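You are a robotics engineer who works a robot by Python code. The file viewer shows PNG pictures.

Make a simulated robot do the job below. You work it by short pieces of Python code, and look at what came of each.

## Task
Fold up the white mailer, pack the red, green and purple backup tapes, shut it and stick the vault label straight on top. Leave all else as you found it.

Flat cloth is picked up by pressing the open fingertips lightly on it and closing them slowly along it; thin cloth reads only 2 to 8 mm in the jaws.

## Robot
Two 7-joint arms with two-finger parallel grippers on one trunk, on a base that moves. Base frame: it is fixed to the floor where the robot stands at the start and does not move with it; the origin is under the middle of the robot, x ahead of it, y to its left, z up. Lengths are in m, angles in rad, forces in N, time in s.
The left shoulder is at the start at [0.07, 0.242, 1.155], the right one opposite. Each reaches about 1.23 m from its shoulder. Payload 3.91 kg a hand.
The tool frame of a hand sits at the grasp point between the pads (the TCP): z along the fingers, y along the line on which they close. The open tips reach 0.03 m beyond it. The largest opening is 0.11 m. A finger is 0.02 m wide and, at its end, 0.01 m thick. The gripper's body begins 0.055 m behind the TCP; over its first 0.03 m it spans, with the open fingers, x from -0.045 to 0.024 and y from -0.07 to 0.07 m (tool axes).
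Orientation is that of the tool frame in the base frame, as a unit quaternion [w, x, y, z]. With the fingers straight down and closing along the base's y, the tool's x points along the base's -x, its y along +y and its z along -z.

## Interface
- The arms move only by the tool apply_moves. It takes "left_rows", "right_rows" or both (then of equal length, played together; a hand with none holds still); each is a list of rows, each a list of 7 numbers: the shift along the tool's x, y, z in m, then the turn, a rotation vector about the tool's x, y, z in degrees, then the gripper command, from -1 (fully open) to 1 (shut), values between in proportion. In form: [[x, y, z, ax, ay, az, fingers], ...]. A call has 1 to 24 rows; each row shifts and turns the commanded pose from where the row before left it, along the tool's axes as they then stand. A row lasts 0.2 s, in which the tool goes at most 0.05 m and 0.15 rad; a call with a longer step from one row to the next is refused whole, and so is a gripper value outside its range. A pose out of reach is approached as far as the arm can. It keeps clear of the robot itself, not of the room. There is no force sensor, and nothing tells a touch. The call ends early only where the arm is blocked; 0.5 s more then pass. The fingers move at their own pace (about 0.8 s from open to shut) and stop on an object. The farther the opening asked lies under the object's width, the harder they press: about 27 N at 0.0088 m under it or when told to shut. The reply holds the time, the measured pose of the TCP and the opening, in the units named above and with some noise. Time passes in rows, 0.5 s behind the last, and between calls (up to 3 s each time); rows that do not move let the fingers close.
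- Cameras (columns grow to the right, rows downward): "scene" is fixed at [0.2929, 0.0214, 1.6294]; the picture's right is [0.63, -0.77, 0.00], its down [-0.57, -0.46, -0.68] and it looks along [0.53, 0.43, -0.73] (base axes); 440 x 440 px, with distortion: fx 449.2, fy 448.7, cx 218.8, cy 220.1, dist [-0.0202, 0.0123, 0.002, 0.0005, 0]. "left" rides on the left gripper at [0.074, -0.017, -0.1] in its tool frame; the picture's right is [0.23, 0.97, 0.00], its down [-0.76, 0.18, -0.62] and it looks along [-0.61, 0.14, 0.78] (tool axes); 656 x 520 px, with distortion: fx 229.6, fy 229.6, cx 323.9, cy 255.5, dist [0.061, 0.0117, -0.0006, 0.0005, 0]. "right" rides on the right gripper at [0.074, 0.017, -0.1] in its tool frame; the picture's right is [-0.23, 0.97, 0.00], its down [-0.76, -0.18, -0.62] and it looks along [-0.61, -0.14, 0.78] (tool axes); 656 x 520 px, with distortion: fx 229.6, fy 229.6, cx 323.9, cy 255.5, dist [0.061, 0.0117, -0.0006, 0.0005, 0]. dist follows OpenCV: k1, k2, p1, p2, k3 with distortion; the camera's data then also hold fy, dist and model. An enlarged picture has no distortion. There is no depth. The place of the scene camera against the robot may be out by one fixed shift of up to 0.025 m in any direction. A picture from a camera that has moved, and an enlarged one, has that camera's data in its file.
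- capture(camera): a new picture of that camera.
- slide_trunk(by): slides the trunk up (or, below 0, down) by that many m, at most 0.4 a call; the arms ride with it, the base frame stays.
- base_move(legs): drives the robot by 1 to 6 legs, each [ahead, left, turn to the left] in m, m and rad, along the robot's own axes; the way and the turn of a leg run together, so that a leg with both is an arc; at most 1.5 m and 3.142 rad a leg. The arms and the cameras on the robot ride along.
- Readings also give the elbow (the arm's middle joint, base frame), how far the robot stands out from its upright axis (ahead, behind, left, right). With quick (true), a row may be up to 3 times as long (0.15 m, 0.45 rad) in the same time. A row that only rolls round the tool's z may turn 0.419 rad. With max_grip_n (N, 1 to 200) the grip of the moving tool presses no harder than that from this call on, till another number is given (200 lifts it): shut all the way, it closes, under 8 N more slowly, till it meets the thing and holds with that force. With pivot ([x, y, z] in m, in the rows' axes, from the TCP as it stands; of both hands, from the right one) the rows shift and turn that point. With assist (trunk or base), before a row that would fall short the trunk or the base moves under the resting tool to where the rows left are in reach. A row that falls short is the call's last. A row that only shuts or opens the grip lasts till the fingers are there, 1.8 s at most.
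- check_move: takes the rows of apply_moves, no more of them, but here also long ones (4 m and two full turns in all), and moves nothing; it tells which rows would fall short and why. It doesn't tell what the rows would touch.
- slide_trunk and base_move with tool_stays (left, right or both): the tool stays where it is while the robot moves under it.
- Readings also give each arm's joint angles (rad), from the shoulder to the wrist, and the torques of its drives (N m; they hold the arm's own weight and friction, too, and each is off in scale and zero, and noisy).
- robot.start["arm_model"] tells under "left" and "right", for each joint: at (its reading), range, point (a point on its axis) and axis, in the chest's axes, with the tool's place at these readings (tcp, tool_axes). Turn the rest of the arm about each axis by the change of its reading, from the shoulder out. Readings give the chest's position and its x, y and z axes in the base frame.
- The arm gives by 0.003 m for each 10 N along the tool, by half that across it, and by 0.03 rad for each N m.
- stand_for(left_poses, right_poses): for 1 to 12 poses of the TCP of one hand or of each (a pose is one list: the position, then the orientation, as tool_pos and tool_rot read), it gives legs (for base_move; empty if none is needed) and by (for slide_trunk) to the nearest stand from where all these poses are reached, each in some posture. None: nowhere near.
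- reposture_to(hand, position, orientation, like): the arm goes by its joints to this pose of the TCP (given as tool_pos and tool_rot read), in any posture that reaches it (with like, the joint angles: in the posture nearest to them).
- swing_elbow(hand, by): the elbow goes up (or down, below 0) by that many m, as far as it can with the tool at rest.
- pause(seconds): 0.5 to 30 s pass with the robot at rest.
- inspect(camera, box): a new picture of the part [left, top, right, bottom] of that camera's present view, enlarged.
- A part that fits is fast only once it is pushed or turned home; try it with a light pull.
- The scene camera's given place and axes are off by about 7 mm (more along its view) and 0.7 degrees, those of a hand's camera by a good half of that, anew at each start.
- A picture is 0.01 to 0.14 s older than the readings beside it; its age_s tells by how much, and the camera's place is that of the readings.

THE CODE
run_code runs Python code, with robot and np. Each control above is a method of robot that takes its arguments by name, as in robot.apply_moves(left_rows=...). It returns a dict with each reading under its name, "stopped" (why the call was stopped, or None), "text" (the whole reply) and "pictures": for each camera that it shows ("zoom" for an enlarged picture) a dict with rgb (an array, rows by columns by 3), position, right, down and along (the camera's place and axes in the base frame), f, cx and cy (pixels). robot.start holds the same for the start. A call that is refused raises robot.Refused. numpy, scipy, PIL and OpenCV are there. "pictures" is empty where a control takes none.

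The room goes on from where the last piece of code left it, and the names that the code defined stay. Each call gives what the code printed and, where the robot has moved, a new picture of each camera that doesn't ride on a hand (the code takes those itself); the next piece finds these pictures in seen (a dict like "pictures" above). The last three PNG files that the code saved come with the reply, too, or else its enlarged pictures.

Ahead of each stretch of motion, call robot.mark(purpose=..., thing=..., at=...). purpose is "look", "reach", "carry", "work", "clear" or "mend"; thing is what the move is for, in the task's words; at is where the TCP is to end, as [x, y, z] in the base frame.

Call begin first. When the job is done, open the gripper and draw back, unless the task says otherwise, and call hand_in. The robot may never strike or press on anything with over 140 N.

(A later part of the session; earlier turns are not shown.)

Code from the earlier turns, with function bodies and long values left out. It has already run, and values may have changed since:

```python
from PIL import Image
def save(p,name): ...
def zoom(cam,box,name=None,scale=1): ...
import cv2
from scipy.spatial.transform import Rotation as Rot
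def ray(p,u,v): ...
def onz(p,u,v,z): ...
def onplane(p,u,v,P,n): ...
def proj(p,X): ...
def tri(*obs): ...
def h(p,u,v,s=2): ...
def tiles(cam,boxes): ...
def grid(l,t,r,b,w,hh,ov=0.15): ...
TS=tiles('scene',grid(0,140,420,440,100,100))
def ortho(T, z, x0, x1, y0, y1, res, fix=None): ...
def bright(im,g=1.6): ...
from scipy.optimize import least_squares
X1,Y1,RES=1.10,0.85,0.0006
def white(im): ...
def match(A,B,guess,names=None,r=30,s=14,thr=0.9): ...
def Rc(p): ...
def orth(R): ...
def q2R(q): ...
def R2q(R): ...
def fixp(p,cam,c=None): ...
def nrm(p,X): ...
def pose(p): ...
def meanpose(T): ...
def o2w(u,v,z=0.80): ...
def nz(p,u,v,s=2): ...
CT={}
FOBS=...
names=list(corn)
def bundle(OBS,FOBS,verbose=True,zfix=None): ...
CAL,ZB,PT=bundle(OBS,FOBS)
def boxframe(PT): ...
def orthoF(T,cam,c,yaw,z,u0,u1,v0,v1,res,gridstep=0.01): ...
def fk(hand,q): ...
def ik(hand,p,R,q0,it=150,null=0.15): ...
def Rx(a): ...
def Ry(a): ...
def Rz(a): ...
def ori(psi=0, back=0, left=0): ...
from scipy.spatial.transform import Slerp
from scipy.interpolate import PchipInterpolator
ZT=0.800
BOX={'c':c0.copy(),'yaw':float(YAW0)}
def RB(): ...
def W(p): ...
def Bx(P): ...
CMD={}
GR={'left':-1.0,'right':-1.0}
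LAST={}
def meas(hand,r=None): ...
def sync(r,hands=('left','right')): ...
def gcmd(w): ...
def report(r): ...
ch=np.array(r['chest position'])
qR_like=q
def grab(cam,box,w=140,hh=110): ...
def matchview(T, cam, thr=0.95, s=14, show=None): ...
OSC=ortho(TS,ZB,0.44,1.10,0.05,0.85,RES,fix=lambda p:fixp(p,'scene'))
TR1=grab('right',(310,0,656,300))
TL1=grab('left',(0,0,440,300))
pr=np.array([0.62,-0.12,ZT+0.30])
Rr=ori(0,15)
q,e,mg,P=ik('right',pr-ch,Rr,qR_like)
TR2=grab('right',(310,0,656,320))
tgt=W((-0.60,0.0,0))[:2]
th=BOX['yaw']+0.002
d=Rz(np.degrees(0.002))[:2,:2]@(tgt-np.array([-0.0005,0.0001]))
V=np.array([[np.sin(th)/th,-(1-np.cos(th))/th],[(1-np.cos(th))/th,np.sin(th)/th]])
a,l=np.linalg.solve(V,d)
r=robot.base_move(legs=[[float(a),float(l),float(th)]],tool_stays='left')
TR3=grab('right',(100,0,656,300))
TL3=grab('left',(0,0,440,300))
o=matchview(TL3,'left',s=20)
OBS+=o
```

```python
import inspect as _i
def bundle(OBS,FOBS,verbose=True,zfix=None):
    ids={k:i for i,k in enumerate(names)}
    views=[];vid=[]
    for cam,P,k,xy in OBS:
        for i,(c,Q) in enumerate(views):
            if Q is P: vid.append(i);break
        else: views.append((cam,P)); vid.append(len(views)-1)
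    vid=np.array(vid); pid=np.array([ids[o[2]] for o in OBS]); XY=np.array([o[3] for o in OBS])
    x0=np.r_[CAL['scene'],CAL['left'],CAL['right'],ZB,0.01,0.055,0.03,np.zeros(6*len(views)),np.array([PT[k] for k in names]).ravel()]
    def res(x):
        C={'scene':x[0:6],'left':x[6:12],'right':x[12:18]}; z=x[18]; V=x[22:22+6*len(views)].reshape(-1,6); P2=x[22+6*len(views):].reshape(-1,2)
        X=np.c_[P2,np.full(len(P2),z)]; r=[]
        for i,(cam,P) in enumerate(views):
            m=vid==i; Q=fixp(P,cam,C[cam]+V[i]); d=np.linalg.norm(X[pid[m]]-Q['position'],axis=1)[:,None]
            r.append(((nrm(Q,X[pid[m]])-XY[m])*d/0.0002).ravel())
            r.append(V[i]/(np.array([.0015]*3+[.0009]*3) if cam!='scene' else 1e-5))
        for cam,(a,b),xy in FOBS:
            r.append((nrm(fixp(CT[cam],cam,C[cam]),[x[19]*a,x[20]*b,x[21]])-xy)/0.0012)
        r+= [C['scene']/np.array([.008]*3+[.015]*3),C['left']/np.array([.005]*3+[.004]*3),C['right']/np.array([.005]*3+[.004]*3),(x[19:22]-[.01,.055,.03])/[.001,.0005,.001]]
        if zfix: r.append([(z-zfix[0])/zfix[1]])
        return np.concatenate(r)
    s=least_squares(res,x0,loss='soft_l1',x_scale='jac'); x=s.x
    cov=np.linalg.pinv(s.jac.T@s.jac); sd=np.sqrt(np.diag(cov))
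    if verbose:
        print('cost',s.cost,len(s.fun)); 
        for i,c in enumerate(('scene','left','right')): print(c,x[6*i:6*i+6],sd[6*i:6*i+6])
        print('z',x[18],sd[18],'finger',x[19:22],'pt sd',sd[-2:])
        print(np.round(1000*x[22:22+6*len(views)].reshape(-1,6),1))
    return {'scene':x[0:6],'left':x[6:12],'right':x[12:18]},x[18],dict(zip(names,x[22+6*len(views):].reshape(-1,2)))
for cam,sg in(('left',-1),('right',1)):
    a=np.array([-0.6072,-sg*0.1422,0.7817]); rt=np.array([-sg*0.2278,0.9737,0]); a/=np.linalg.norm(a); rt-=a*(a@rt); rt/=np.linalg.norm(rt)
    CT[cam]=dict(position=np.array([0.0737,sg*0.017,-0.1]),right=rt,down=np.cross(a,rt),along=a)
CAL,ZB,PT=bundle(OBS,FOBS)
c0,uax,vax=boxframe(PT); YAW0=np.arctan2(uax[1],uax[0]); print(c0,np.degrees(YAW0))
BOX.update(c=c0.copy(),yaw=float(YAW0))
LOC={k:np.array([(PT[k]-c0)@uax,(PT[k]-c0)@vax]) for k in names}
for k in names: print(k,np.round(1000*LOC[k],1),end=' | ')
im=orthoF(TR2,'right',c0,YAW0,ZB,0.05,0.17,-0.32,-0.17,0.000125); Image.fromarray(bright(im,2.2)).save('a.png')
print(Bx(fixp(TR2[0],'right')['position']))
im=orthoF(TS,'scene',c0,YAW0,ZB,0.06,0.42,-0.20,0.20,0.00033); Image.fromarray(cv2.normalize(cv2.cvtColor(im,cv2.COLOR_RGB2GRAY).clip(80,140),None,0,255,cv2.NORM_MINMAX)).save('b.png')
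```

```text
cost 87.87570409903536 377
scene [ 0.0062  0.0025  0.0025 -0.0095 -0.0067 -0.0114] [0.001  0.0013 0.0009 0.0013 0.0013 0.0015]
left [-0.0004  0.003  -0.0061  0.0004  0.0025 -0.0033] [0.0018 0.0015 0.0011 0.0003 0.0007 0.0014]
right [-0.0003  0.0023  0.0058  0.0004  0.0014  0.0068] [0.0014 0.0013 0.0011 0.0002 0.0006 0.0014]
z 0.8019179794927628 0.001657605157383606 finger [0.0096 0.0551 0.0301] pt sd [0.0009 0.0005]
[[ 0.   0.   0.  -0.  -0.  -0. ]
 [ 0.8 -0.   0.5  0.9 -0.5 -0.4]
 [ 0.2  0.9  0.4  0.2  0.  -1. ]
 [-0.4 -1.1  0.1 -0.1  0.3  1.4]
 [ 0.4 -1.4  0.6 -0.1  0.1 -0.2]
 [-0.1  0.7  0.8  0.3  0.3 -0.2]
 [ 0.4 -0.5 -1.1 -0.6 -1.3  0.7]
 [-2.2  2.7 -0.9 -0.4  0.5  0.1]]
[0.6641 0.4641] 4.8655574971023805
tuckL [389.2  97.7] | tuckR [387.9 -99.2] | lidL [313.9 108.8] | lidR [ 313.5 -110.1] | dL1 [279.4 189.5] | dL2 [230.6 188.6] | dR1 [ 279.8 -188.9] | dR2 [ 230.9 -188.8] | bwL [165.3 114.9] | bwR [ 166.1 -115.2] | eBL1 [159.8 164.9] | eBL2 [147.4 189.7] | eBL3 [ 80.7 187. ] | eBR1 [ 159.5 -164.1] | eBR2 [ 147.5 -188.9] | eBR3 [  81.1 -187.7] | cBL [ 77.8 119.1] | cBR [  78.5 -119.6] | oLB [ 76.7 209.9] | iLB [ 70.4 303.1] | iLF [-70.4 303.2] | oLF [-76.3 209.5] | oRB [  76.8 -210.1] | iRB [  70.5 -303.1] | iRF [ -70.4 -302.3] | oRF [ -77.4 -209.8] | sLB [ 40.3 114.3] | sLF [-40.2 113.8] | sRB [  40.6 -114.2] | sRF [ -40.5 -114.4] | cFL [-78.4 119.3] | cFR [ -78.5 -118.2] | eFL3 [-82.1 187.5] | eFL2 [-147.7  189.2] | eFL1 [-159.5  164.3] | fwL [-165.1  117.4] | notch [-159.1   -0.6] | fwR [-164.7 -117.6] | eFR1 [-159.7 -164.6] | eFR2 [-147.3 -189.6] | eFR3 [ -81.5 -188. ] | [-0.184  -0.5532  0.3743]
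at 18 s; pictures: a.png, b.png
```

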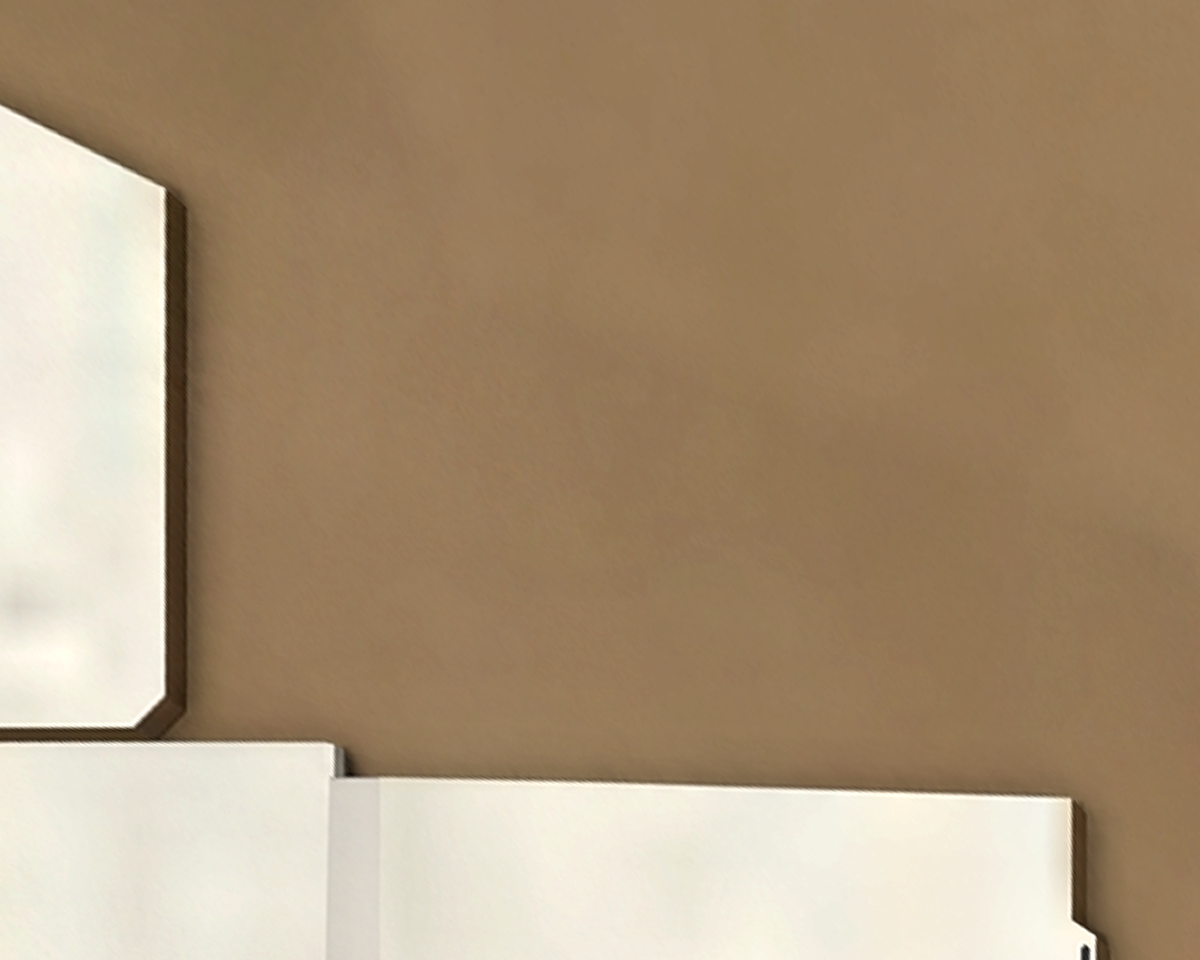

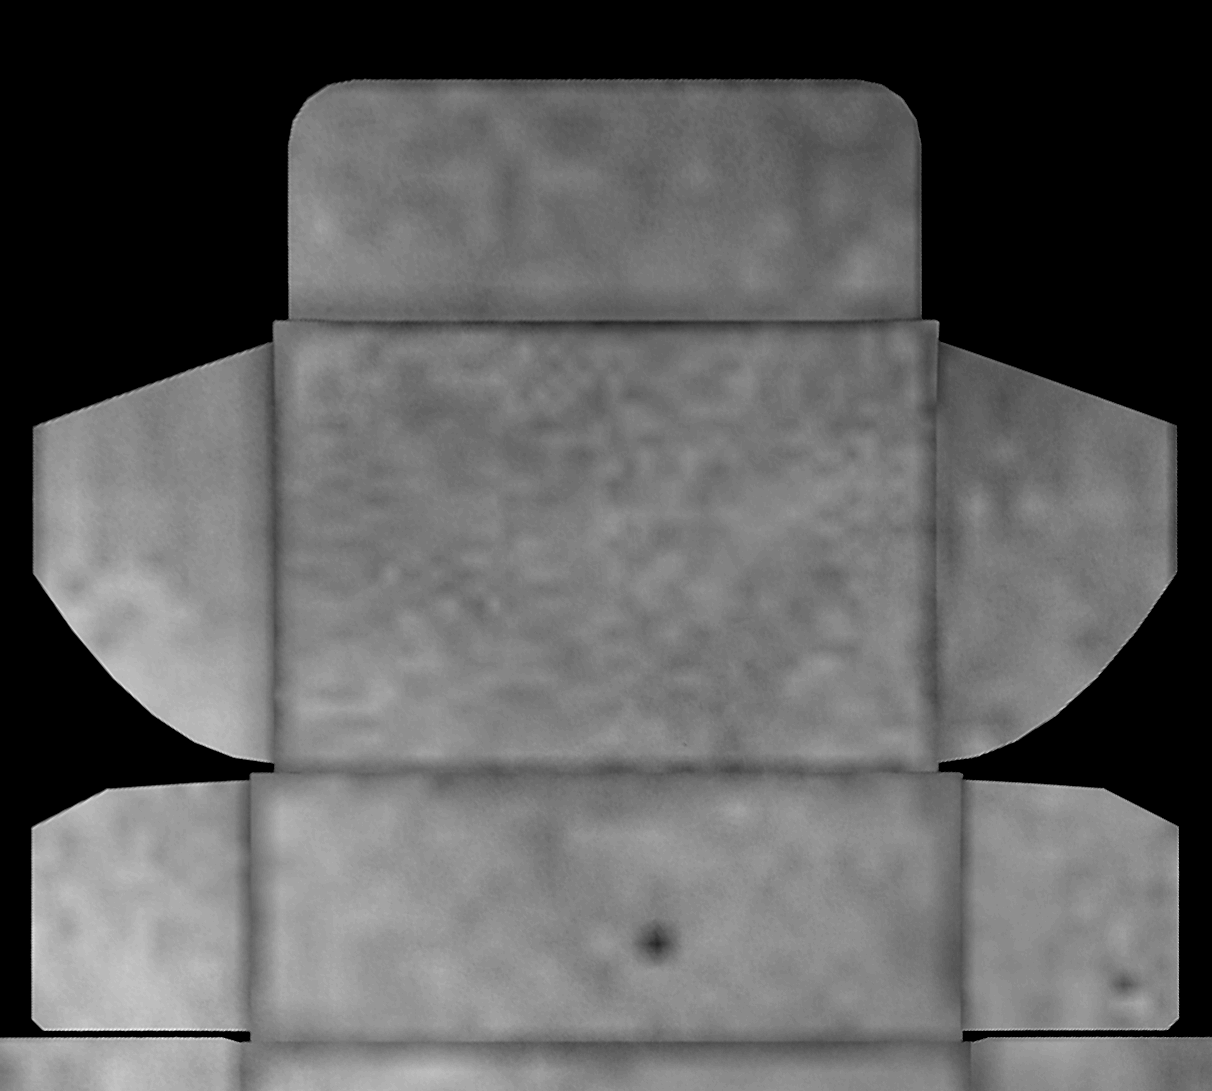

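```python
ZT=0.7992; TH=0.0027
def P_(pt,R,off=(0,0,0)):
    "box-frame point of the tool point 'off' + box-frame orientation -> world TCP pose"
    Rw=RB()@R; return W(pt)-Rw@np.asarray(off,float),Rw
def spline(start,g0,wps,n=None,vmax=0.04,wmax=0.125,ease=True):
    "wps: list of (p,R,g) world; smooth rows through them"
    Ps=np.array([start[0]]+[w[0] for w in wps]); Rs=Rot.from_matrix([start[1]]+[w[1] for w in wps]); Gs=[g0]+[w[2] for w in wps]
    d=np.maximum(np.linalg.norm(np.diff(Ps,axis=0),axis=1)/vmax,np.array([(Rs[i].inv()*Rs[i+1]).magnitude() for i in range(len(wps))])/wmax)+1e-3
    s=np.r_[0,np.cumsum(d)]; f=PchipInterpolator(s,Ps); sl=Slerp(s,Rs)
    N=n or max(1,int(np.ceil(s[-1]*(1.2 if ease else 1))))
    while True:
        t=np.arange(1,N+1)/N
        if ease and N>=4:
            a=min(0.25,2.0/N); vv=1/(1-a); t=np.where(t<a,vv*t*t/(2*a),np.where(t>1-a,1-vv*(1-t)**2/(2*a),vv*(t-a/2)))
        ss=np.clip(t*s[-1],0,s[-1]); out=[(f(x),sl(x).as_matrix(),float(np.interp(x,s,Gs))) for x in ss]
        pp=[start]+out
        if all(np.linalg.norm(b[0]-a_[0])<0.0495 and Rot.from_matrix(a_[1].T@b[1]).magnitude()<0.148 for a_,b in zip(pp,pp[1:])): return out
        N+=1
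def rows_of(start,poses):
    p,R=start[:2]; rows=[]
    for q,S,g in poses:
        rows.append([float(x) for x in np.r_[R.T@(q-p),np.degrees(Rot.from_matrix(R.T@S).as_rotvec()),np.clip(g,-1,1)]]); p,R=q,S
    return rows
def path(hand,wps,**k): return spline(CMD[hand],GR[hand],wps,**k)
def pad(hand,poses,n,front=0):
    hold=(CMD[hand][0],CMD[hand][1],GR[hand]); poses=[hold]*front+list(poses); return poses+[poses[-1] if poses else hold]*(n-len(poses))
def check(left=None,right=None):
    n=max(len(left or []),len(right or [])); kw={}
    idx=np.unique(np.round(np.linspace(0,n-1,min(n,24))).astype(int))
    for hd,ps in(('left',left),('right',right)):
        if ps: ps=pad(hd,ps,n); kw[hd+'_rows']=rows_of(CMD[hd],[ps[i] for i in idx])
    print(robot.check_move(**kw)['text'])
def play(left=None,right=None,quiet=False,**extra):
    n=max(len(left or []),len(right or [])); seq={hd:pad(hd,ps,n) for hd,ps in(('left',left),('right',right)) if ps}
    k=int(np.ceil(n/24)); cuts=np.round(np.linspace(0,n,k+1)).astype(int)
    for a,b in zip(cuts,cuts[1:]):
        r=robot.apply_moves(**{hd+'_rows':rows_of(CMD[hd],ps[a:b]) for hd,ps in seq.items()},**extra)
        for hd,ps in seq.items(): CMD[hd]=ps[b-1][:2]; GR[hd]=ps[b-1][2]
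        LAST['r']=r
        if r['stopped']: print(r['text']); break
    if not quiet: report(r)
    return r
def mark(purpose,thing,p): robot.mark(purpose=purpose,thing=thing,at=[round(float(x),4) for x in p])
HOFF=(0.0096,0,0.03)
LW=0.08; LOFF=(0,LW/2,0.03)
Rh=ori(0,40); Rl=ori(-90,-3.5)
right=path('right',[(*P_((-0.015,-0.075,0.10),ori(0,35),HOFF),gcmd(0.07)),(*P_((-0.02,-0.06,0.012),Rh,HOFF),gcmd(0.07))])
left=path('left',[(*P_((0.30,0.05,0.11),ori(-80,-2)),gcmd(LW)),(*P_((0.403,0.02,0.008),Rl,LOFF),gcmd(LW))])
print(len(left),len(right))
check(left,right)
```

```text
17 9
every row is in reach
at 18 s; pictures: scene
```

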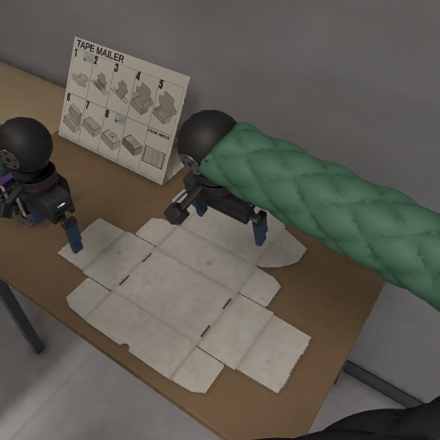

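```python
mark('reach','white mailer (back wall and lid)',left[-1][0])
right=spline(CMD['right'],GR['right'],[(*P_((-0.015,-0.075,0.10),ori(0,35),HOFF),gcmd(0.07)),(*P_((-0.02,-0.06,0.012),Rh,HOFF),gcmd(0.07))],n=15)
r=play(left,right); print(r['text'])
def snap(cam,name=None,g=1.5,scale=1.5):
    p=robot.capture(camera=cam)['pictures'][cam]
    if name:
        im=Image.fromarray(bright(np.asarray(p['rgb']),g)); im.resize((int(im.width*scale),int(im.height*scale)),Image.LANCZOS).save(name)
    return p
pl=snap('left','a.png'); prr=snap('right','b.png')
```

```text
left box [0.3677 0.0204 0.0424] err mm [2.8 0.4 2. ] rot [-0.   0.1 -0.1] w 0.0801 q [ 1.17  0.22 -1.34  0.94  1.21 -1.49 -0.86] elb [-0.03  0.32  0.32]
right box [-0.029  -0.0595  0.0405] err mm [ 3.   0.5 -0.7] rot [0.3 0.1 0.1] w 0.0702 q [ 1.19  0.63 -1.94  2.23  0.24 -1.49  1.85] elb [-0.11 -0.54  0.33]
clock: 22.9
left_tool_pos: [1.0288, 0.5156, 0.8416]
left_tool_rot: [-0.021, 0.677, 0.736, -0.023]
left_width: 0.0801
left_joint angles: [1.171, 0.216, -1.337, 0.944, 1.208, -1.492, -0.862]
left_joint torques: [59.75, 1.8, 9.98, 6.99, 0.42, -0.7, -0.34]
left_elbow: [0.6111, 0.7772, 1.1157]
right_tool_pos: [0.6403, 0.4024, 0.8397]
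right_tool_rot: [0.341, -0.04, 0.939, 0.017]
right_width: 0.0702
right_joint angles: [1.187, 0.628, -1.939, 2.234, 0.244, -1.494, 1.854]
right_joint torques: [38.81, 2.0, 14.52, 5.29, -0.23, -0.25, 0.36]
right_elbow: [0.5971, -0.0801, 1.1311]
left joints allow a turn about the tool's z of: [2.094, -4.014]
right joints allow a turn about the tool's z of: [2.618, -5.411]
trunk travel left (down, up): [-0.76, 0.18]
robot x, y, heading: [0.0692, 0.4102, 0.074]
stands out: [1.037, 0.27, 0.416, 0.623]
chest position: [0.0822, 0.413, 1.3144]
chest axes: [[0.9971, 0.0756, -0.0106], [-0.0756, 0.9971, 0.001], [0.0106, -0.0002, 0.9999]]
at 23 s; pictures: scene, a.png, b.png
```

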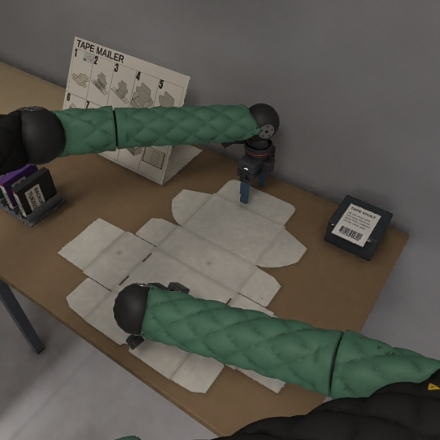

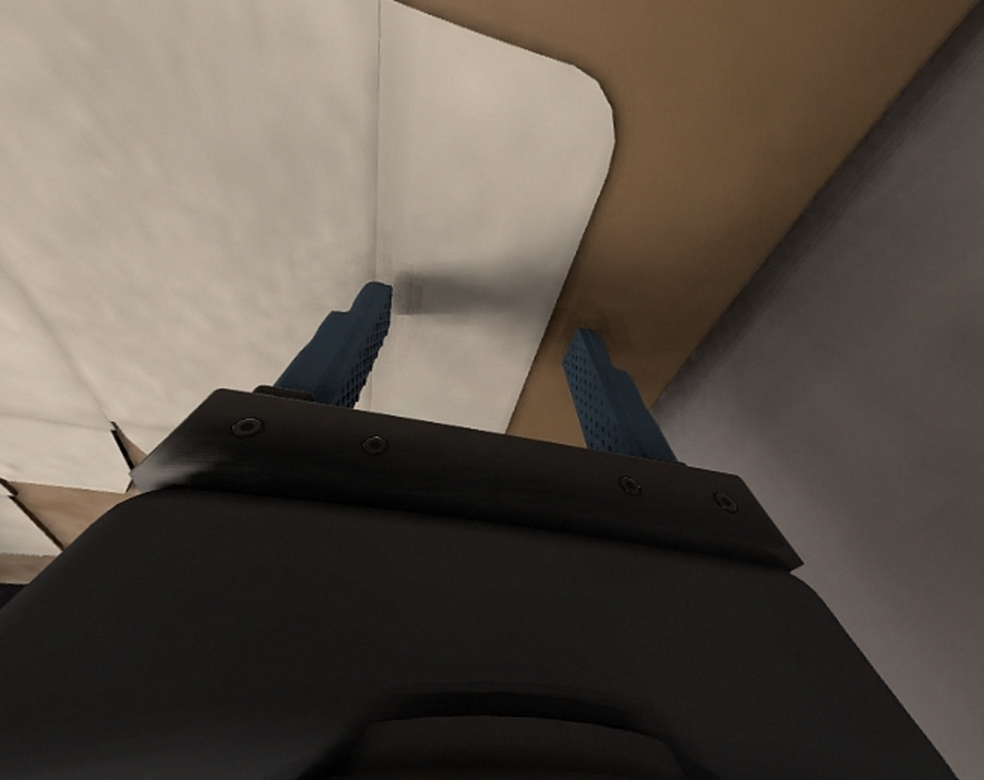

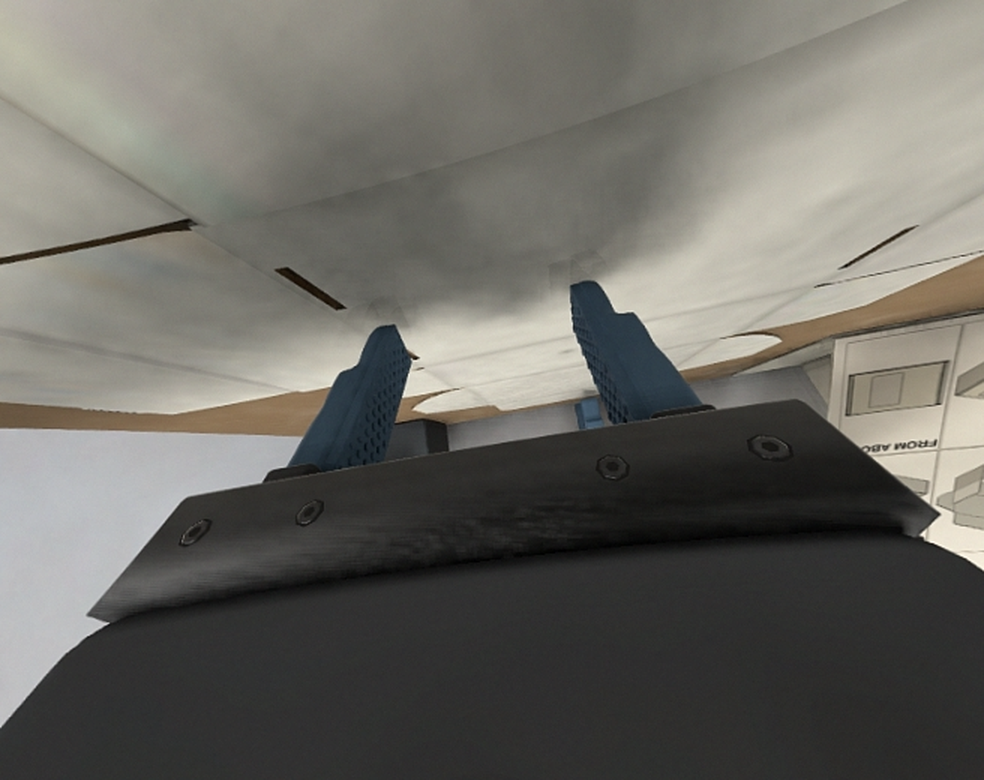

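```python
def T4(R=np.eye(3),t=(0,0,0)):
    M=np.eye(4);M[:3,:3]=R;M[:3,3]=t;return M
def hinge(M,org,outdir,ang):
    "child frame: x outward from the crease, z inner face normal; folds inward by ang"
    x=np.array([outdir[0],outdir[1],0.]);z=np.array([0,0,1.]);y=np.cross(z,x)
    return M@T4(np.stack([x,y,z],1),(org[0],org[1],0))@T4(Ry(-ang))
def rect(L,hw,hw2=None):
    hw2=hw if hw2 is None else hw2; return [(0,-hw),(L,-hw2),(L,hw2),(0,hw)]
EAR=[(0,0.0037),(0.0680,0.0037),(0.0717,0.0074),(0.0717,0.0712),(0.0468,0.0834),(0,0.0865)]
DUST=[(0,0.003),(0.013,0.0048),(0.026,0.010),(0.039,0.0187),(0.053,0.031),(0.066,0.047),(0.0794,0.0655),(0.0794,0.1144),(0,0.1422)]
TUCK=[(0,-.1043),(0.0575,-.1043),(0.0665,-.1027),(0.0737,-.0980),(0.0784,-.0908),(0.0800,-.0818),(0.0800,.0818),(0.0784,.0908),(0.0737,.0980),(0.0665,.1027),(0.0575,.1043),(0,.1043)]
INN=[(0,-.0733),(.0868,-.0704),(.0868,-.0555),(.0898,-.0533),(.0898,-.0275),(.0868,-.0253),(.0868,.0253),(.0898,.0275),(.0898,.0533),(.0868,.0555),(.0868,.0704),(0,.0733)]
ANG=dict(F=0,B=0,lid=0,tuck=0,dL=0,dR=0,eFL=0,eFR=0,eBL=0,eBR=0,oL=0,oR=0,r1L=0,r2L=0,r1R=0,r2R=0)
def model(a=None,**kw):
    a=dict(ANG if a is None else a); a.update(kw); M0=T4(t=(0,0,TH/2)); out={}
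    out['base']=(M0,[(-.0762,-.1203),(.0762,-.1203),(.0762,.1203),(-.0762,.1203)])
    for nm,s in(('F',-1),('B',1)):
        M=hinge(M0,(s*.0762,0),(s,0),a[nm]); out[nm]=(M,rect(.0889,.1176))
        for sd,t in(('L',1),('R',-1)):
            y=t*s; Me=hinge(M,(0,y*.1176),(0,y),a['e'+nm+sd]); out['e'+nm+sd]=(Me,[(e,-y*q) for e,q in EAR])
    M=hinge(out['B'][0],(.0889,0),(1,0),a['lid']); out['lid']=(M,rect(.149,.1096))
    out['tuck']=(hinge(M,(.149,0),(1,0),a['tuck']),TUCK)
    for sd,t in(('L',1),('R',-1)):
        out['d'+sd]=(hinge(M,(0,t*.1096),(0,t),a['d'+sd]),[(e,-t*q) for e,q in DUST])
        Mo=hinge(M0,(0,t*.1203),(0,t),a['o'+sd]); out['o'+sd]=(Mo,rect(.0895,.0775))
        Mr=hinge(Mo,(.0895,0),(1,0),a['r1'+sd]); out['r'+sd]=(Mr,rect(.0063,.0733))
        out['i'+sd]=(hinge(Mr,(.0063,0),(1,0),a['r2'+sd]),INN)
        for s in(1,-1): out['s%s%d'%(sd,s)]=(M0,[(s*.0242,t*.1115),(s*.0565,t*.1115),(s*.0565,t*.1166),(s*.0242,t*.1166)])
    return out
def ppt(m,name,x,y,z=0): return (m[name][0]@np.array([x,y,z,1.]))[:3]
def Wn(P): return np.atleast_2d(P)@RB().T+np.r_[BOX['c'],ZT]
def overlay(p,cam,name,m=None,g=1.5,scale=2,pts=None,only=None,face=TH/2,flip=None,ret=False):
    m=m or model(); q=fixp(p,cam)
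    im=cv2.resize(bright(np.asarray(p['rgb']),g),None,fx=scale,fy=scale,interpolation=cv2.INTER_CUBIC)
    for k,(M,poly) in m.items():
        if only is not None and k not in only: continue
        for a_,b in zip(poly,poly[1:]+poly[:1]):
            n=max(2,int(np.hypot(a_[0]-b[0],a_[1]-b[1])/0.004)); L=np.linspace(a_,b,n); X=Wn((np.c_[L,np.full(n,face),np.ones(n)]@M.T)[:,:3])
            Y=(X-q['position'])@Rc(q); ok=(Y[:,2]>0.01)&(np.hypot(Y[:,0],Y[:,1])<2.2*Y[:,2])
            for u,v in (proj(q,X[ok])+.5)*scale-.5 if ok.any() else []:
                if abs(u)<5000 and abs(v)<5000: cv2.circle(im,(int(round(u)),int(round(v))),1,(255,0,0),-1)
    for X in (pts if pts is not None else []):
        u,v=(proj(q,X)[0]+.5)*scale-.5; cv2.circle(im,(int(round(u)),int(round(v))),3,(0,255,0),-1)
    if flip is None: flip=q['down'][2]>0.0
    if flip: im=im[::-1,::-1]
    if ret: return im
    Image.fromarray(np.ascontiguousarray(im)).save(name)
def edgefit(T,cam,m=None,only=None,search=0.004,rotprior=0.002,show=None):
    "shift of the camera (box axes) that lays the model's outline on the white/dark edges"
    m=m or model(); S=[]
    for k,(M,poly) in m.items():
        if only is not None and k not in only: continue
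        A=np.array(poly); area=np.sum(A[:,0]*np.roll(A[:,1],-1)-A[:,1]*np.roll(A[:,0],-1)); sg=np.sign(area)*(-1 if k[0]=='s' else 1)
        for a_,b in zip(A,np.roll(A,-1,0)):
            L=np.linalg.norm(b-a_); t=(b-a_)/L; nn=sg*np.array([t[1],-t[0]])
            for s_ in np.arange(0.002,L-0.0015,0.003): S.append((Wn((M@np.r_[a_+t*s_,TH/2,1])[:3])[0],RB()@M[:3,:3]@np.r_[nn,0]))
    X=np.array([s[0] for s in S]);N=np.array([s[1] for s in S]); x=np.zeros(6); Q=[fixp(p,cam) for p in T]; C=Q[0]['position']
    for it,sr in enumerate((search,search/2,0.001)):
        Xc=C+(X-C-x[:3])@Rot.from_rotvec(x[3:]).as_matrix(); rows=[]
        ts=np.arange(-sr-0.0006,sr+0.00061,0.0001)
        done=np.zeros(len(X),bool)
        for q in Q:
            Y=(Xc-q['position'])@Rc(q); hh,ww=q['rgb'].shape[:2]; bl=cv2.GaussianBlur(np.asarray(q['rgb']).astype(np.float32),(0,0),0.8)
            uv=proj(q,Xc); ok=(Y[:,2]>0.02)&(uv[:,0]>15)&(uv[:,0]<ww-15)&(uv[:,1]>15)&(uv[:,1]<hh-15)&~done
            for i in np.where(ok)[0]:
                pu=proj(q,Xc[i]+ts[:,None]*N[i]).astype(np.float32)
                if pu.min()<0 or pu[:,0].max()>ww-1 or pu[:,1].max()>hh-1: continue
                col=cv2.remap(bl,pu[None,:,0],pu[None,:,1],cv2.INTER_LINEAR)[0]; pr=col[:,2]
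                gq=(pr[:-12]-pr[12:])/(pr[:-12]+1); j=int(np.argmax(gq))
                if gq[j]<0.4 or col[j+12,2]>col[j+12,0] or col[j,2]<0.7*col[j,0] or col[j,2]>1.1*col[j,0]: continue
                seg=pr[j:j+13]; mid=(seg[0]+seg[-1])/2; kk=np.where(seg<mid)[0][0]; tt=ts[j+kk-1]+0.0001*(seg[kk-1]-mid)/(seg[kk-1]-seg[kk])
                d=Xc[i]+tt*N[i]-C; done[i]=True; rows.append((i,d/np.linalg.norm(d)))
        I=np.array([r_[0] for r_ in rows]); D=np.array([r_[1] for r_ in rows])
        Zs=np.array([[0,0,1.]]*len(I)) if only is None else None
        Mz=np.array([np.cross(N[i],np.cross([0,0,1.],N[i])) if False else None for i in I]) if False else None
        # plane through the edge line and the camera
        NZ=[]
        for k,(M,poly) in m.items():
            if only is not None and k not in only: continue
            A=np.array(poly)
            for a_,b in zip(A,np.roll(A,-1,0)):
                L=np.linalg.norm(b-a_); NZ+= [RB()@M[:3,2]]*len(np.arange(0.002,L-0.0015,0.003))
        NZ=np.array(NZ)[I]
        def res(x):
            o=C+x[:3]; d=D@Rot.from_rotvec(x[3:]).as_matrix().T; t=((X[I]-o)*NZ).sum(1)/(d*NZ).sum(1); E=o+d*t[:,None]
            return np.r_[((E-X[I])*N[I]).sum(1)/0.0004,x[:3]/0.005,x[3:]/rotprior]
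        s=least_squares(res,x,loss='cauchy'); x=s.x
    sd=np.sqrt(np.diag(np.linalg.pinv(s.jac.T@s.jac)))
    print(cam,'n',len(I),'cam shift mm',np.round(1000*RB().T@x[:3],2),'sd',np.round(1000*sd[:3],2),'rot mrad',np.round(1000*RB().T@x[3:],1),'med res',np.round(np.median(np.abs(s.fun[:-6]))*0.4,2))
    return x
def toolfromcam(T,cam,x):
    q=fixp(meanpose(T),cam); Rw=Rot.from_rotvec(x[3:]).as_matrix()@Rc(q); o=q['position']+x[:3]
    c=fixp(CT[cam],cam); Rt=Rw@Rc(c).T; return o-Rt@c['position'],Rt
TL4=grab('left',(0,0,460,340),170,135); x=edgefit(TL4,'left'); p,R=toolfromcam(TL4,'left',x)
print('left outer pad edge',Bx(p+R@np.array(LOFF)),'by reading',Bx(meas('left')[0]+meas('left')[1]@np.array(LOFF)),'cmd',Bx(CMD['left'][0]+CMD['left'][1]@np.array(LOFF)))
TR4=grab('right',(0,60,656,300),200,160); x=edgefit(TR4,'right'); p,R=toolfromcam(TR4,'right',x)
print('right tip edge',Bx(p+R@np.array(HOFF)),'by reading',Bx(meas('right')[0]+meas('right')[1]@np.array(HOFF)))
overlay(pl,'left','a.png'); overlay(prr,'right','b.png')
z=zoom('scene',[205,90,315,215]); overlay(z,'scene','c.png',pts=[meas('left')[0]+meas('left')[1]@np.array([a,-LW/2-0.01,0.03]) for a in(-.0096,.0096)])
```

```text
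left n 149 cam shift mm [-0.38 -1.2   0.86] sd [0.22 0.27 0.32] rot mrad [-1.3 -0.1 -2. ] med res 0.08
left outer pad edge [0.4052 0.0181 0.0109] by reading [0.4058 0.0203 0.01  ] cmd [0.403 0.02  0.008]
right n 187 cam shift mm [-0.87  0.05 -0.9 ] sd [0.12 0.26 0.12] rot mrad [-1.3 -2.9 -1. ] med res 0.26
right tip edge [-0.0186 -0.0598  0.0111] by reading [-0.0171 -0.0593  0.0113]
at 23 s; pictures: a.png, b.png, c.png
```

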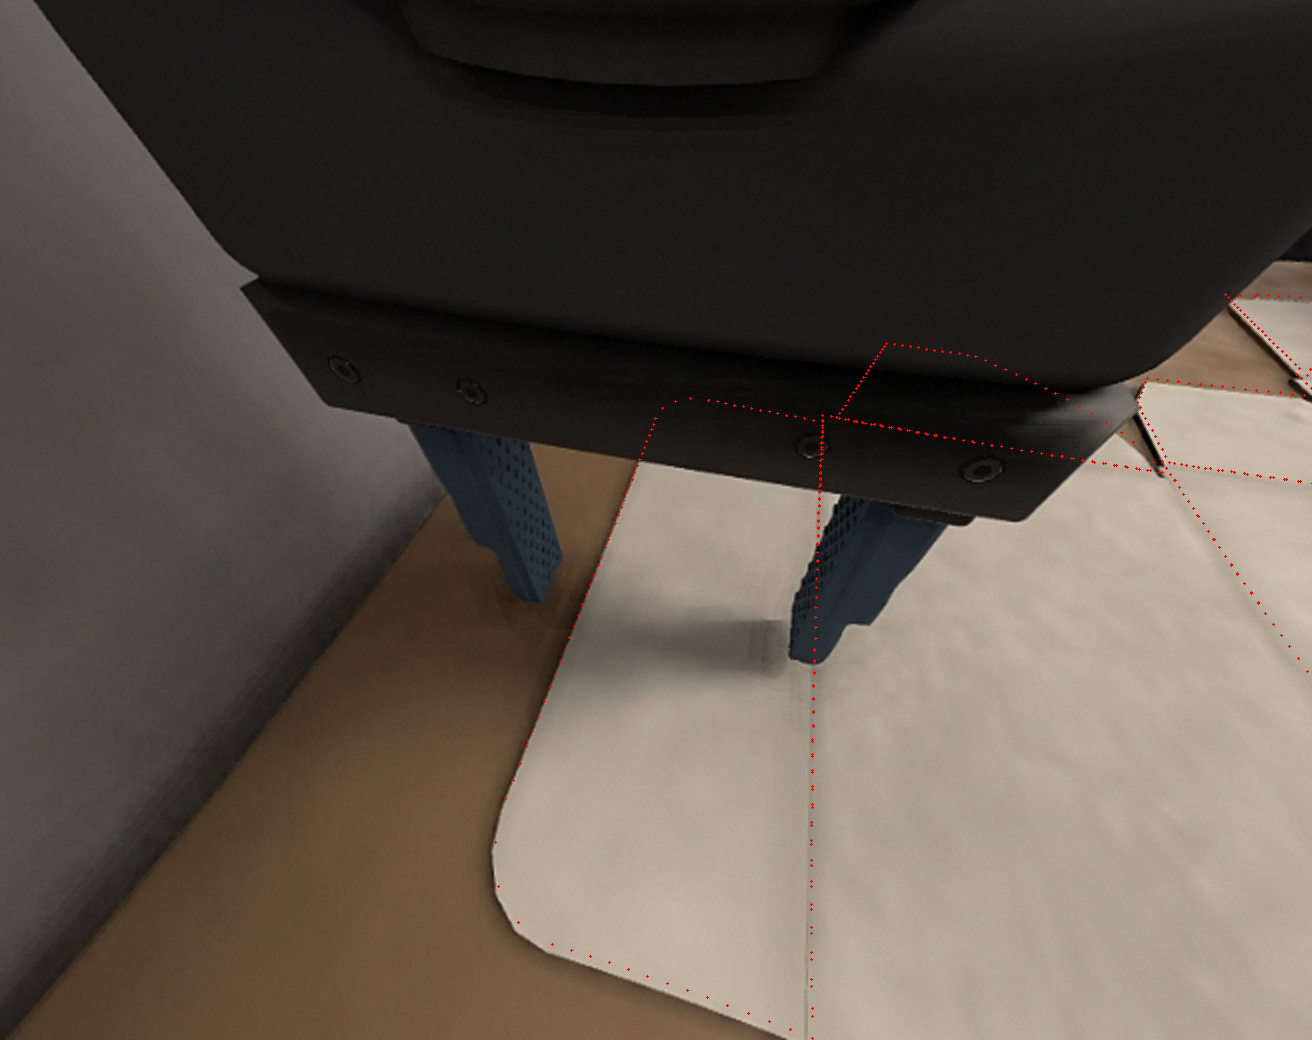

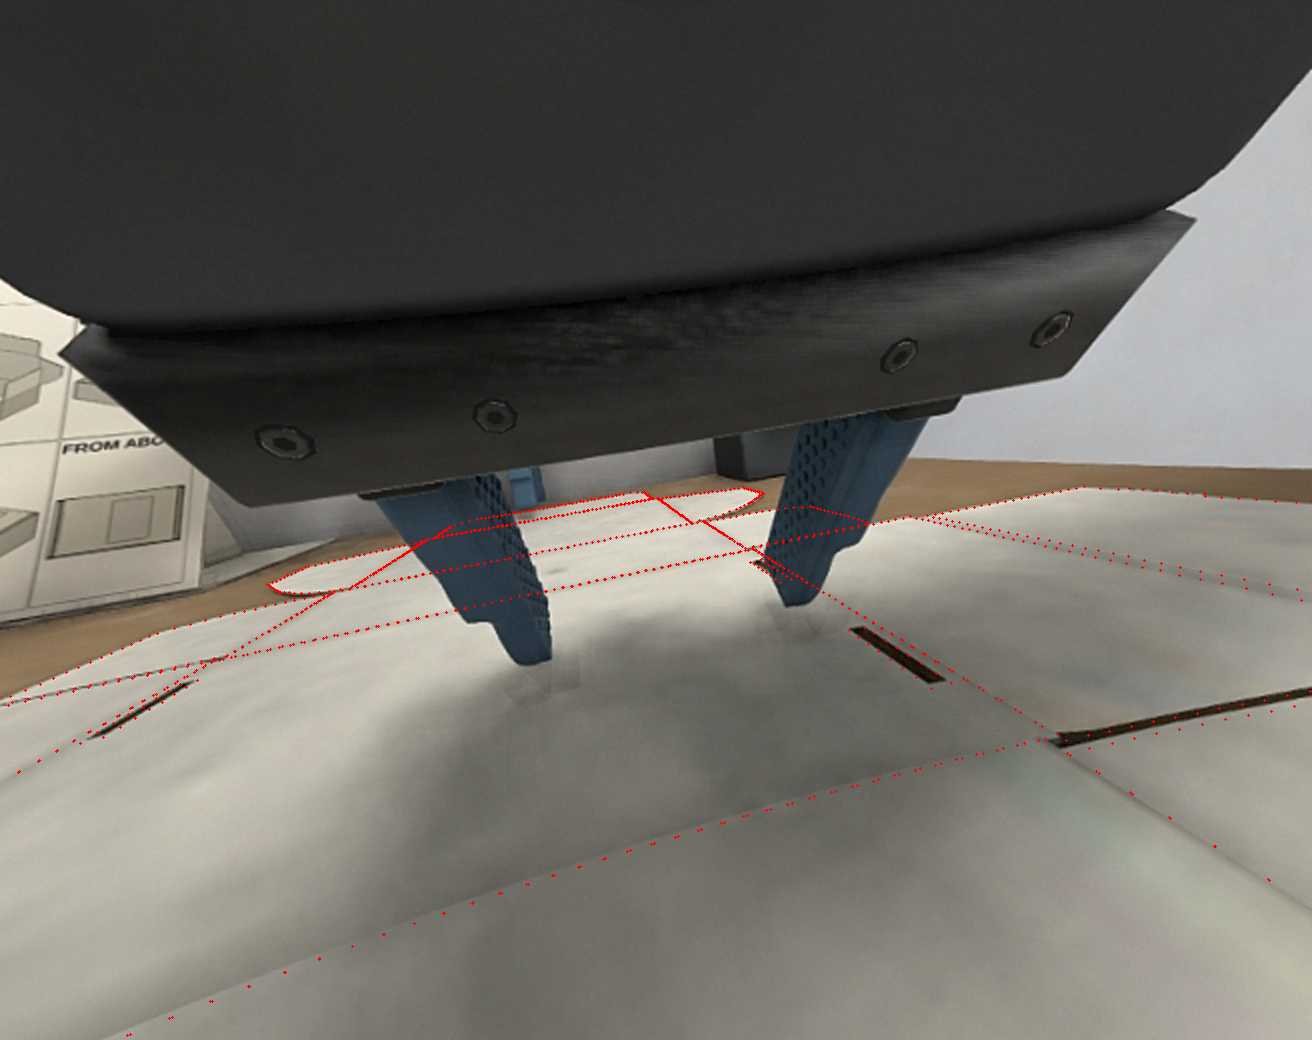

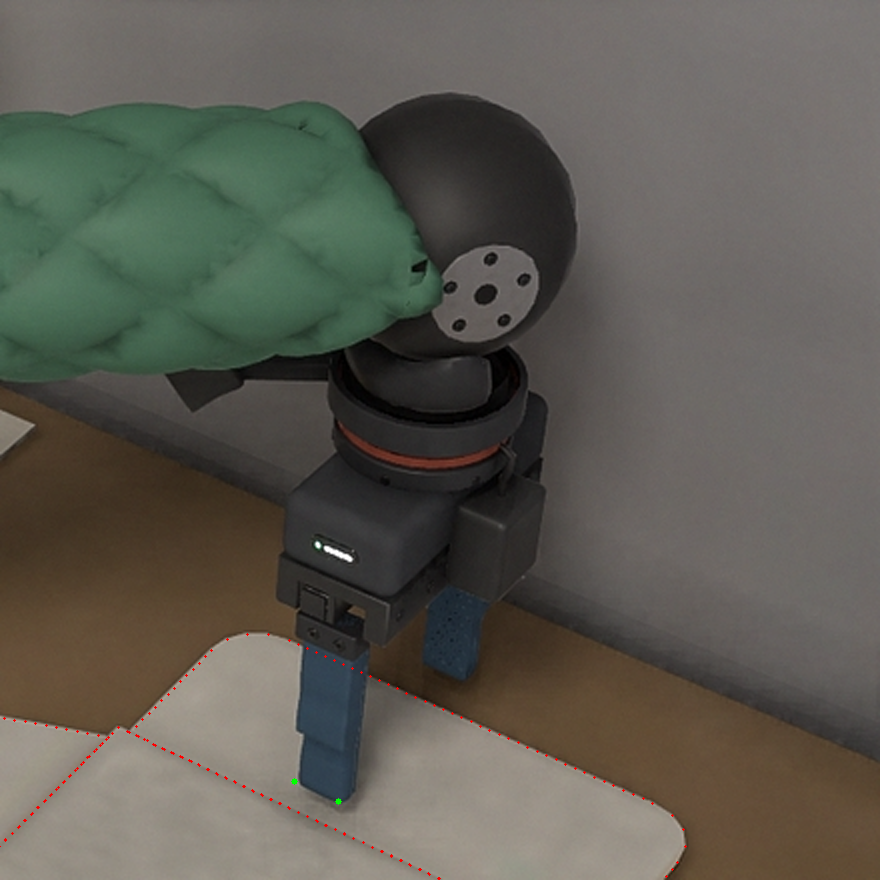

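```python
def retrue(hand,d_box): CMD[hand]=(CMD[hand][0]+RB()@np.asarray(d_box,float),CMD[hand][1])
retrue('left',(0.0022,-0.0012,0.0025)); retrue('right',(0.002,0,-0.0008))
tq0={h_:np.array(r[h_+'_joint torques']) for h_ in('left','right')}
g7=gcmd(0.07); g8=gcmd(LW)
right=[(*P_((-0.018,-0.06,w),Rh,HOFF),g7) for w in(0.004,TH-0.0045)]
left=[(*P_((u,0.019,w),Rl,LOFF),g8) for u,w in((0.402,0.005),(0.399,0.0),(0.3975,-0.0025),(0.394,-0.0025),(0.391,-0.0025))]
mark('work','white mailer (tuck flap)',left[-1][0])
r=play(left,right)
for h_ in tq0: print(h_,np.array(r[h_+'_joint torques'])-tq0[h_])
def toolpt(cam,off,box=(0,0,460,340),w=170,hh=135,**k):
    T=grab(cam,box,w,hh); x=edgefit(T,cam,**k); p,R=toolfromcam(T,cam,x); print(cam,'point',Bx(p+R@np.array(off)),'cmd',Bx(CMD[cam][0]+CMD[cam][1]@np.array(off))); return p,R
toolpt('left',LOFF); toolpt('right',HOFF,(0,60,656,300),200,160)
z=zoom('left',[330,190,440,300]); overlay(z,'left','a.png',only=[])
z=zoom('scene',[225,150,299,224]); overlay(z,'scene','b.png')
```

```text
left box [0.3538 0.0188 0.0332] err mm [ 0.9 -0.2  3.3] rot [-0.1 -1.2 -0.1] w 0.0823 q [ 1.15  0.24 -1.34  1.    1.18 -1.47 -0.83] elb [-0.03  0.33  0.31]
right box [-0.0295 -0.0581  0.0328] err mm [0.5 1.9 5.4] rot [ 0.  -0.4 -0.2] w 0.0701 q [ 1.17  0.62 -1.94  2.22  0.22 -1.49  1.86] elb [-0.12 -0.53  0.33]
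left [-13.6   -2.69  -4.7    1.96   2.11  -1.83   0.  ]
right [-6.86 -0.29 -6.59 -2.95  1.54  1.11  0.  ]
left n 113 cam shift mm [ 0.35 -0.97  1.11] sd [0.25 0.24 0.29] rot mrad [ 0.2 -0.6 -4. ] med res 0.07
left point [0.3928 0.0189 0.0021] cmd [ 0.391   0.019  -0.0025]
right n 166 cam shift mm [-1.32 -0.89 -1.43] sd [0.12 0.26 0.11] rot mrad [-0.8 -2.2 -0.5] med res 0.27
right point [-0.019  -0.0584  0.0037] cmd [-0.018  -0.06   -0.0018]
at 24 s; pictures: scene, a.png, b.png
```

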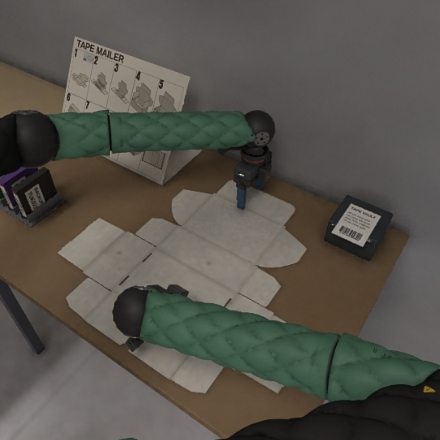

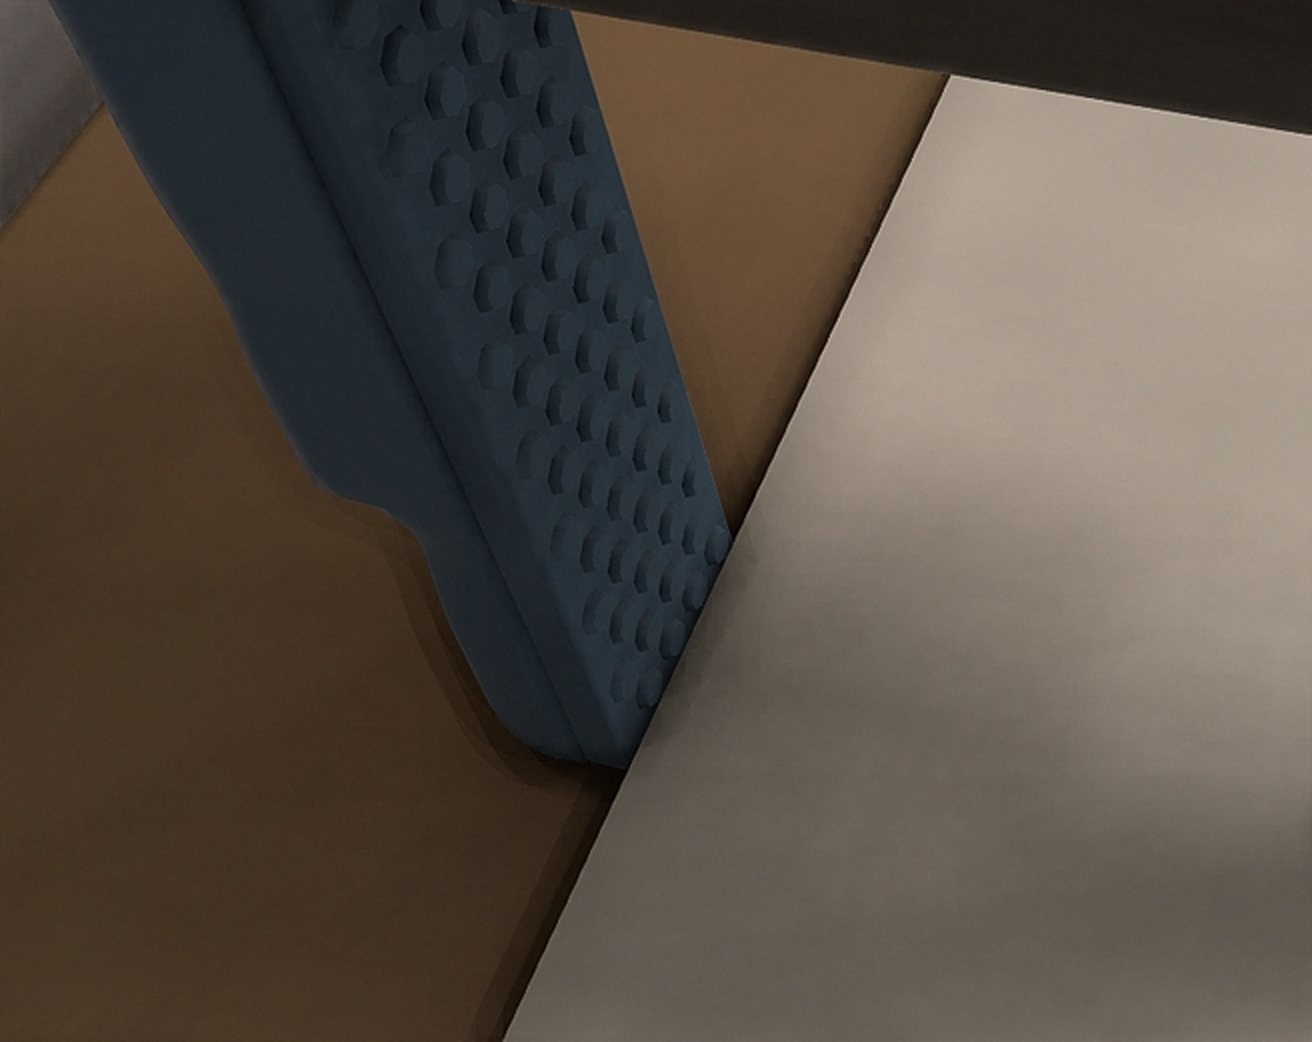

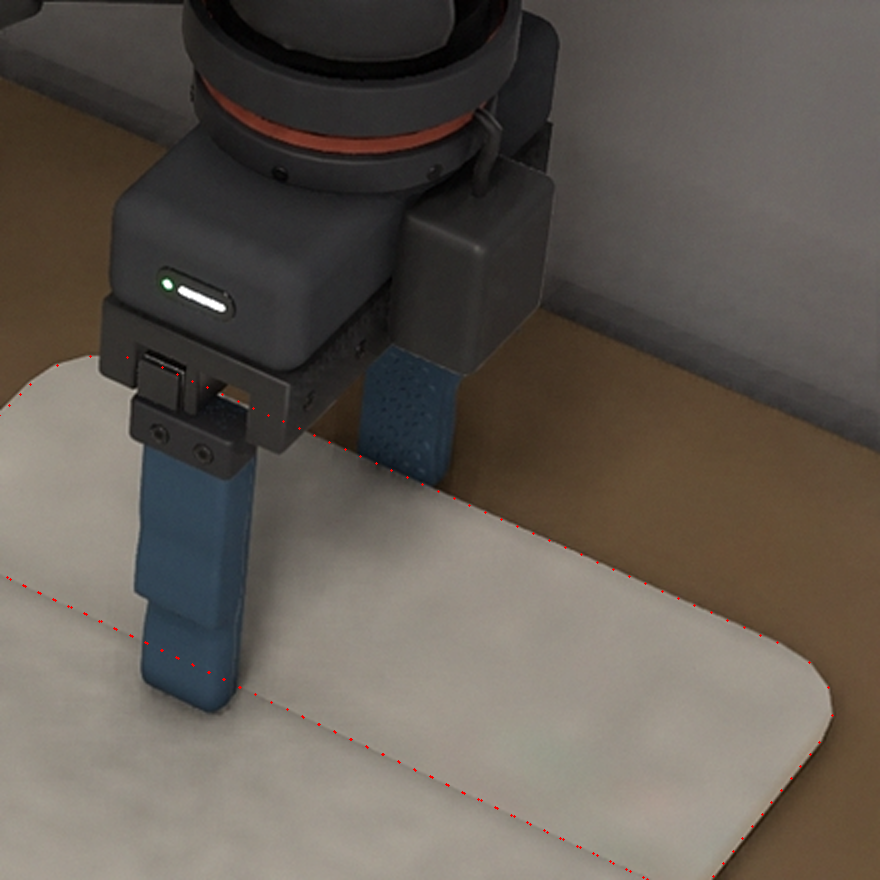

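```python
def arcpt(cu,cw,rad,th,v,s=1): return (cu+s*rad*np.cos(np.radians(th)),v,cw+rad*np.sin(np.radians(th)))
left=[(*P_(arcpt(0.3141,0.00135,0.0770,th,0.019),ori(-90,ln),LOFF),g8) for th,ln in((1,-3.5),(5,-3.5),(12,-4.5),(21,-6.5),(31,-9),(41,-12),(50,-15))]
mark('work','white mailer (tuck flap)',left[-1][0])
r=play(left)
pl=snap('left'); overlay(pl,'left','a.png',m=model(tuck=50))
z=zoom('scene',[195,110,325,240]); overlay(z,'scene','b.png',m=model(tuck=50))
```

```text
left box [0.3302 0.0177 0.0995] err mm [-2.6 -1.3 -0.2] rot [-0.  -0.2 -0. ] w 0.0799 q [ 1.2   0.24 -1.3   1.    1.35 -1.7  -0.83] elb [-0.02  0.33  0.33]
right box [-0.0315 -0.0584  0.0327] err mm [-1.6  1.6  5.3] rot [ 0.1  0.1 -0.2] w 0.0702 q [ 1.17  0.62 -1.94  2.22  0.23 -1.49  1.85] elb [-0.11 -0.54  0.33]
at 26 s; pictures: scene, a.png, b.png
```

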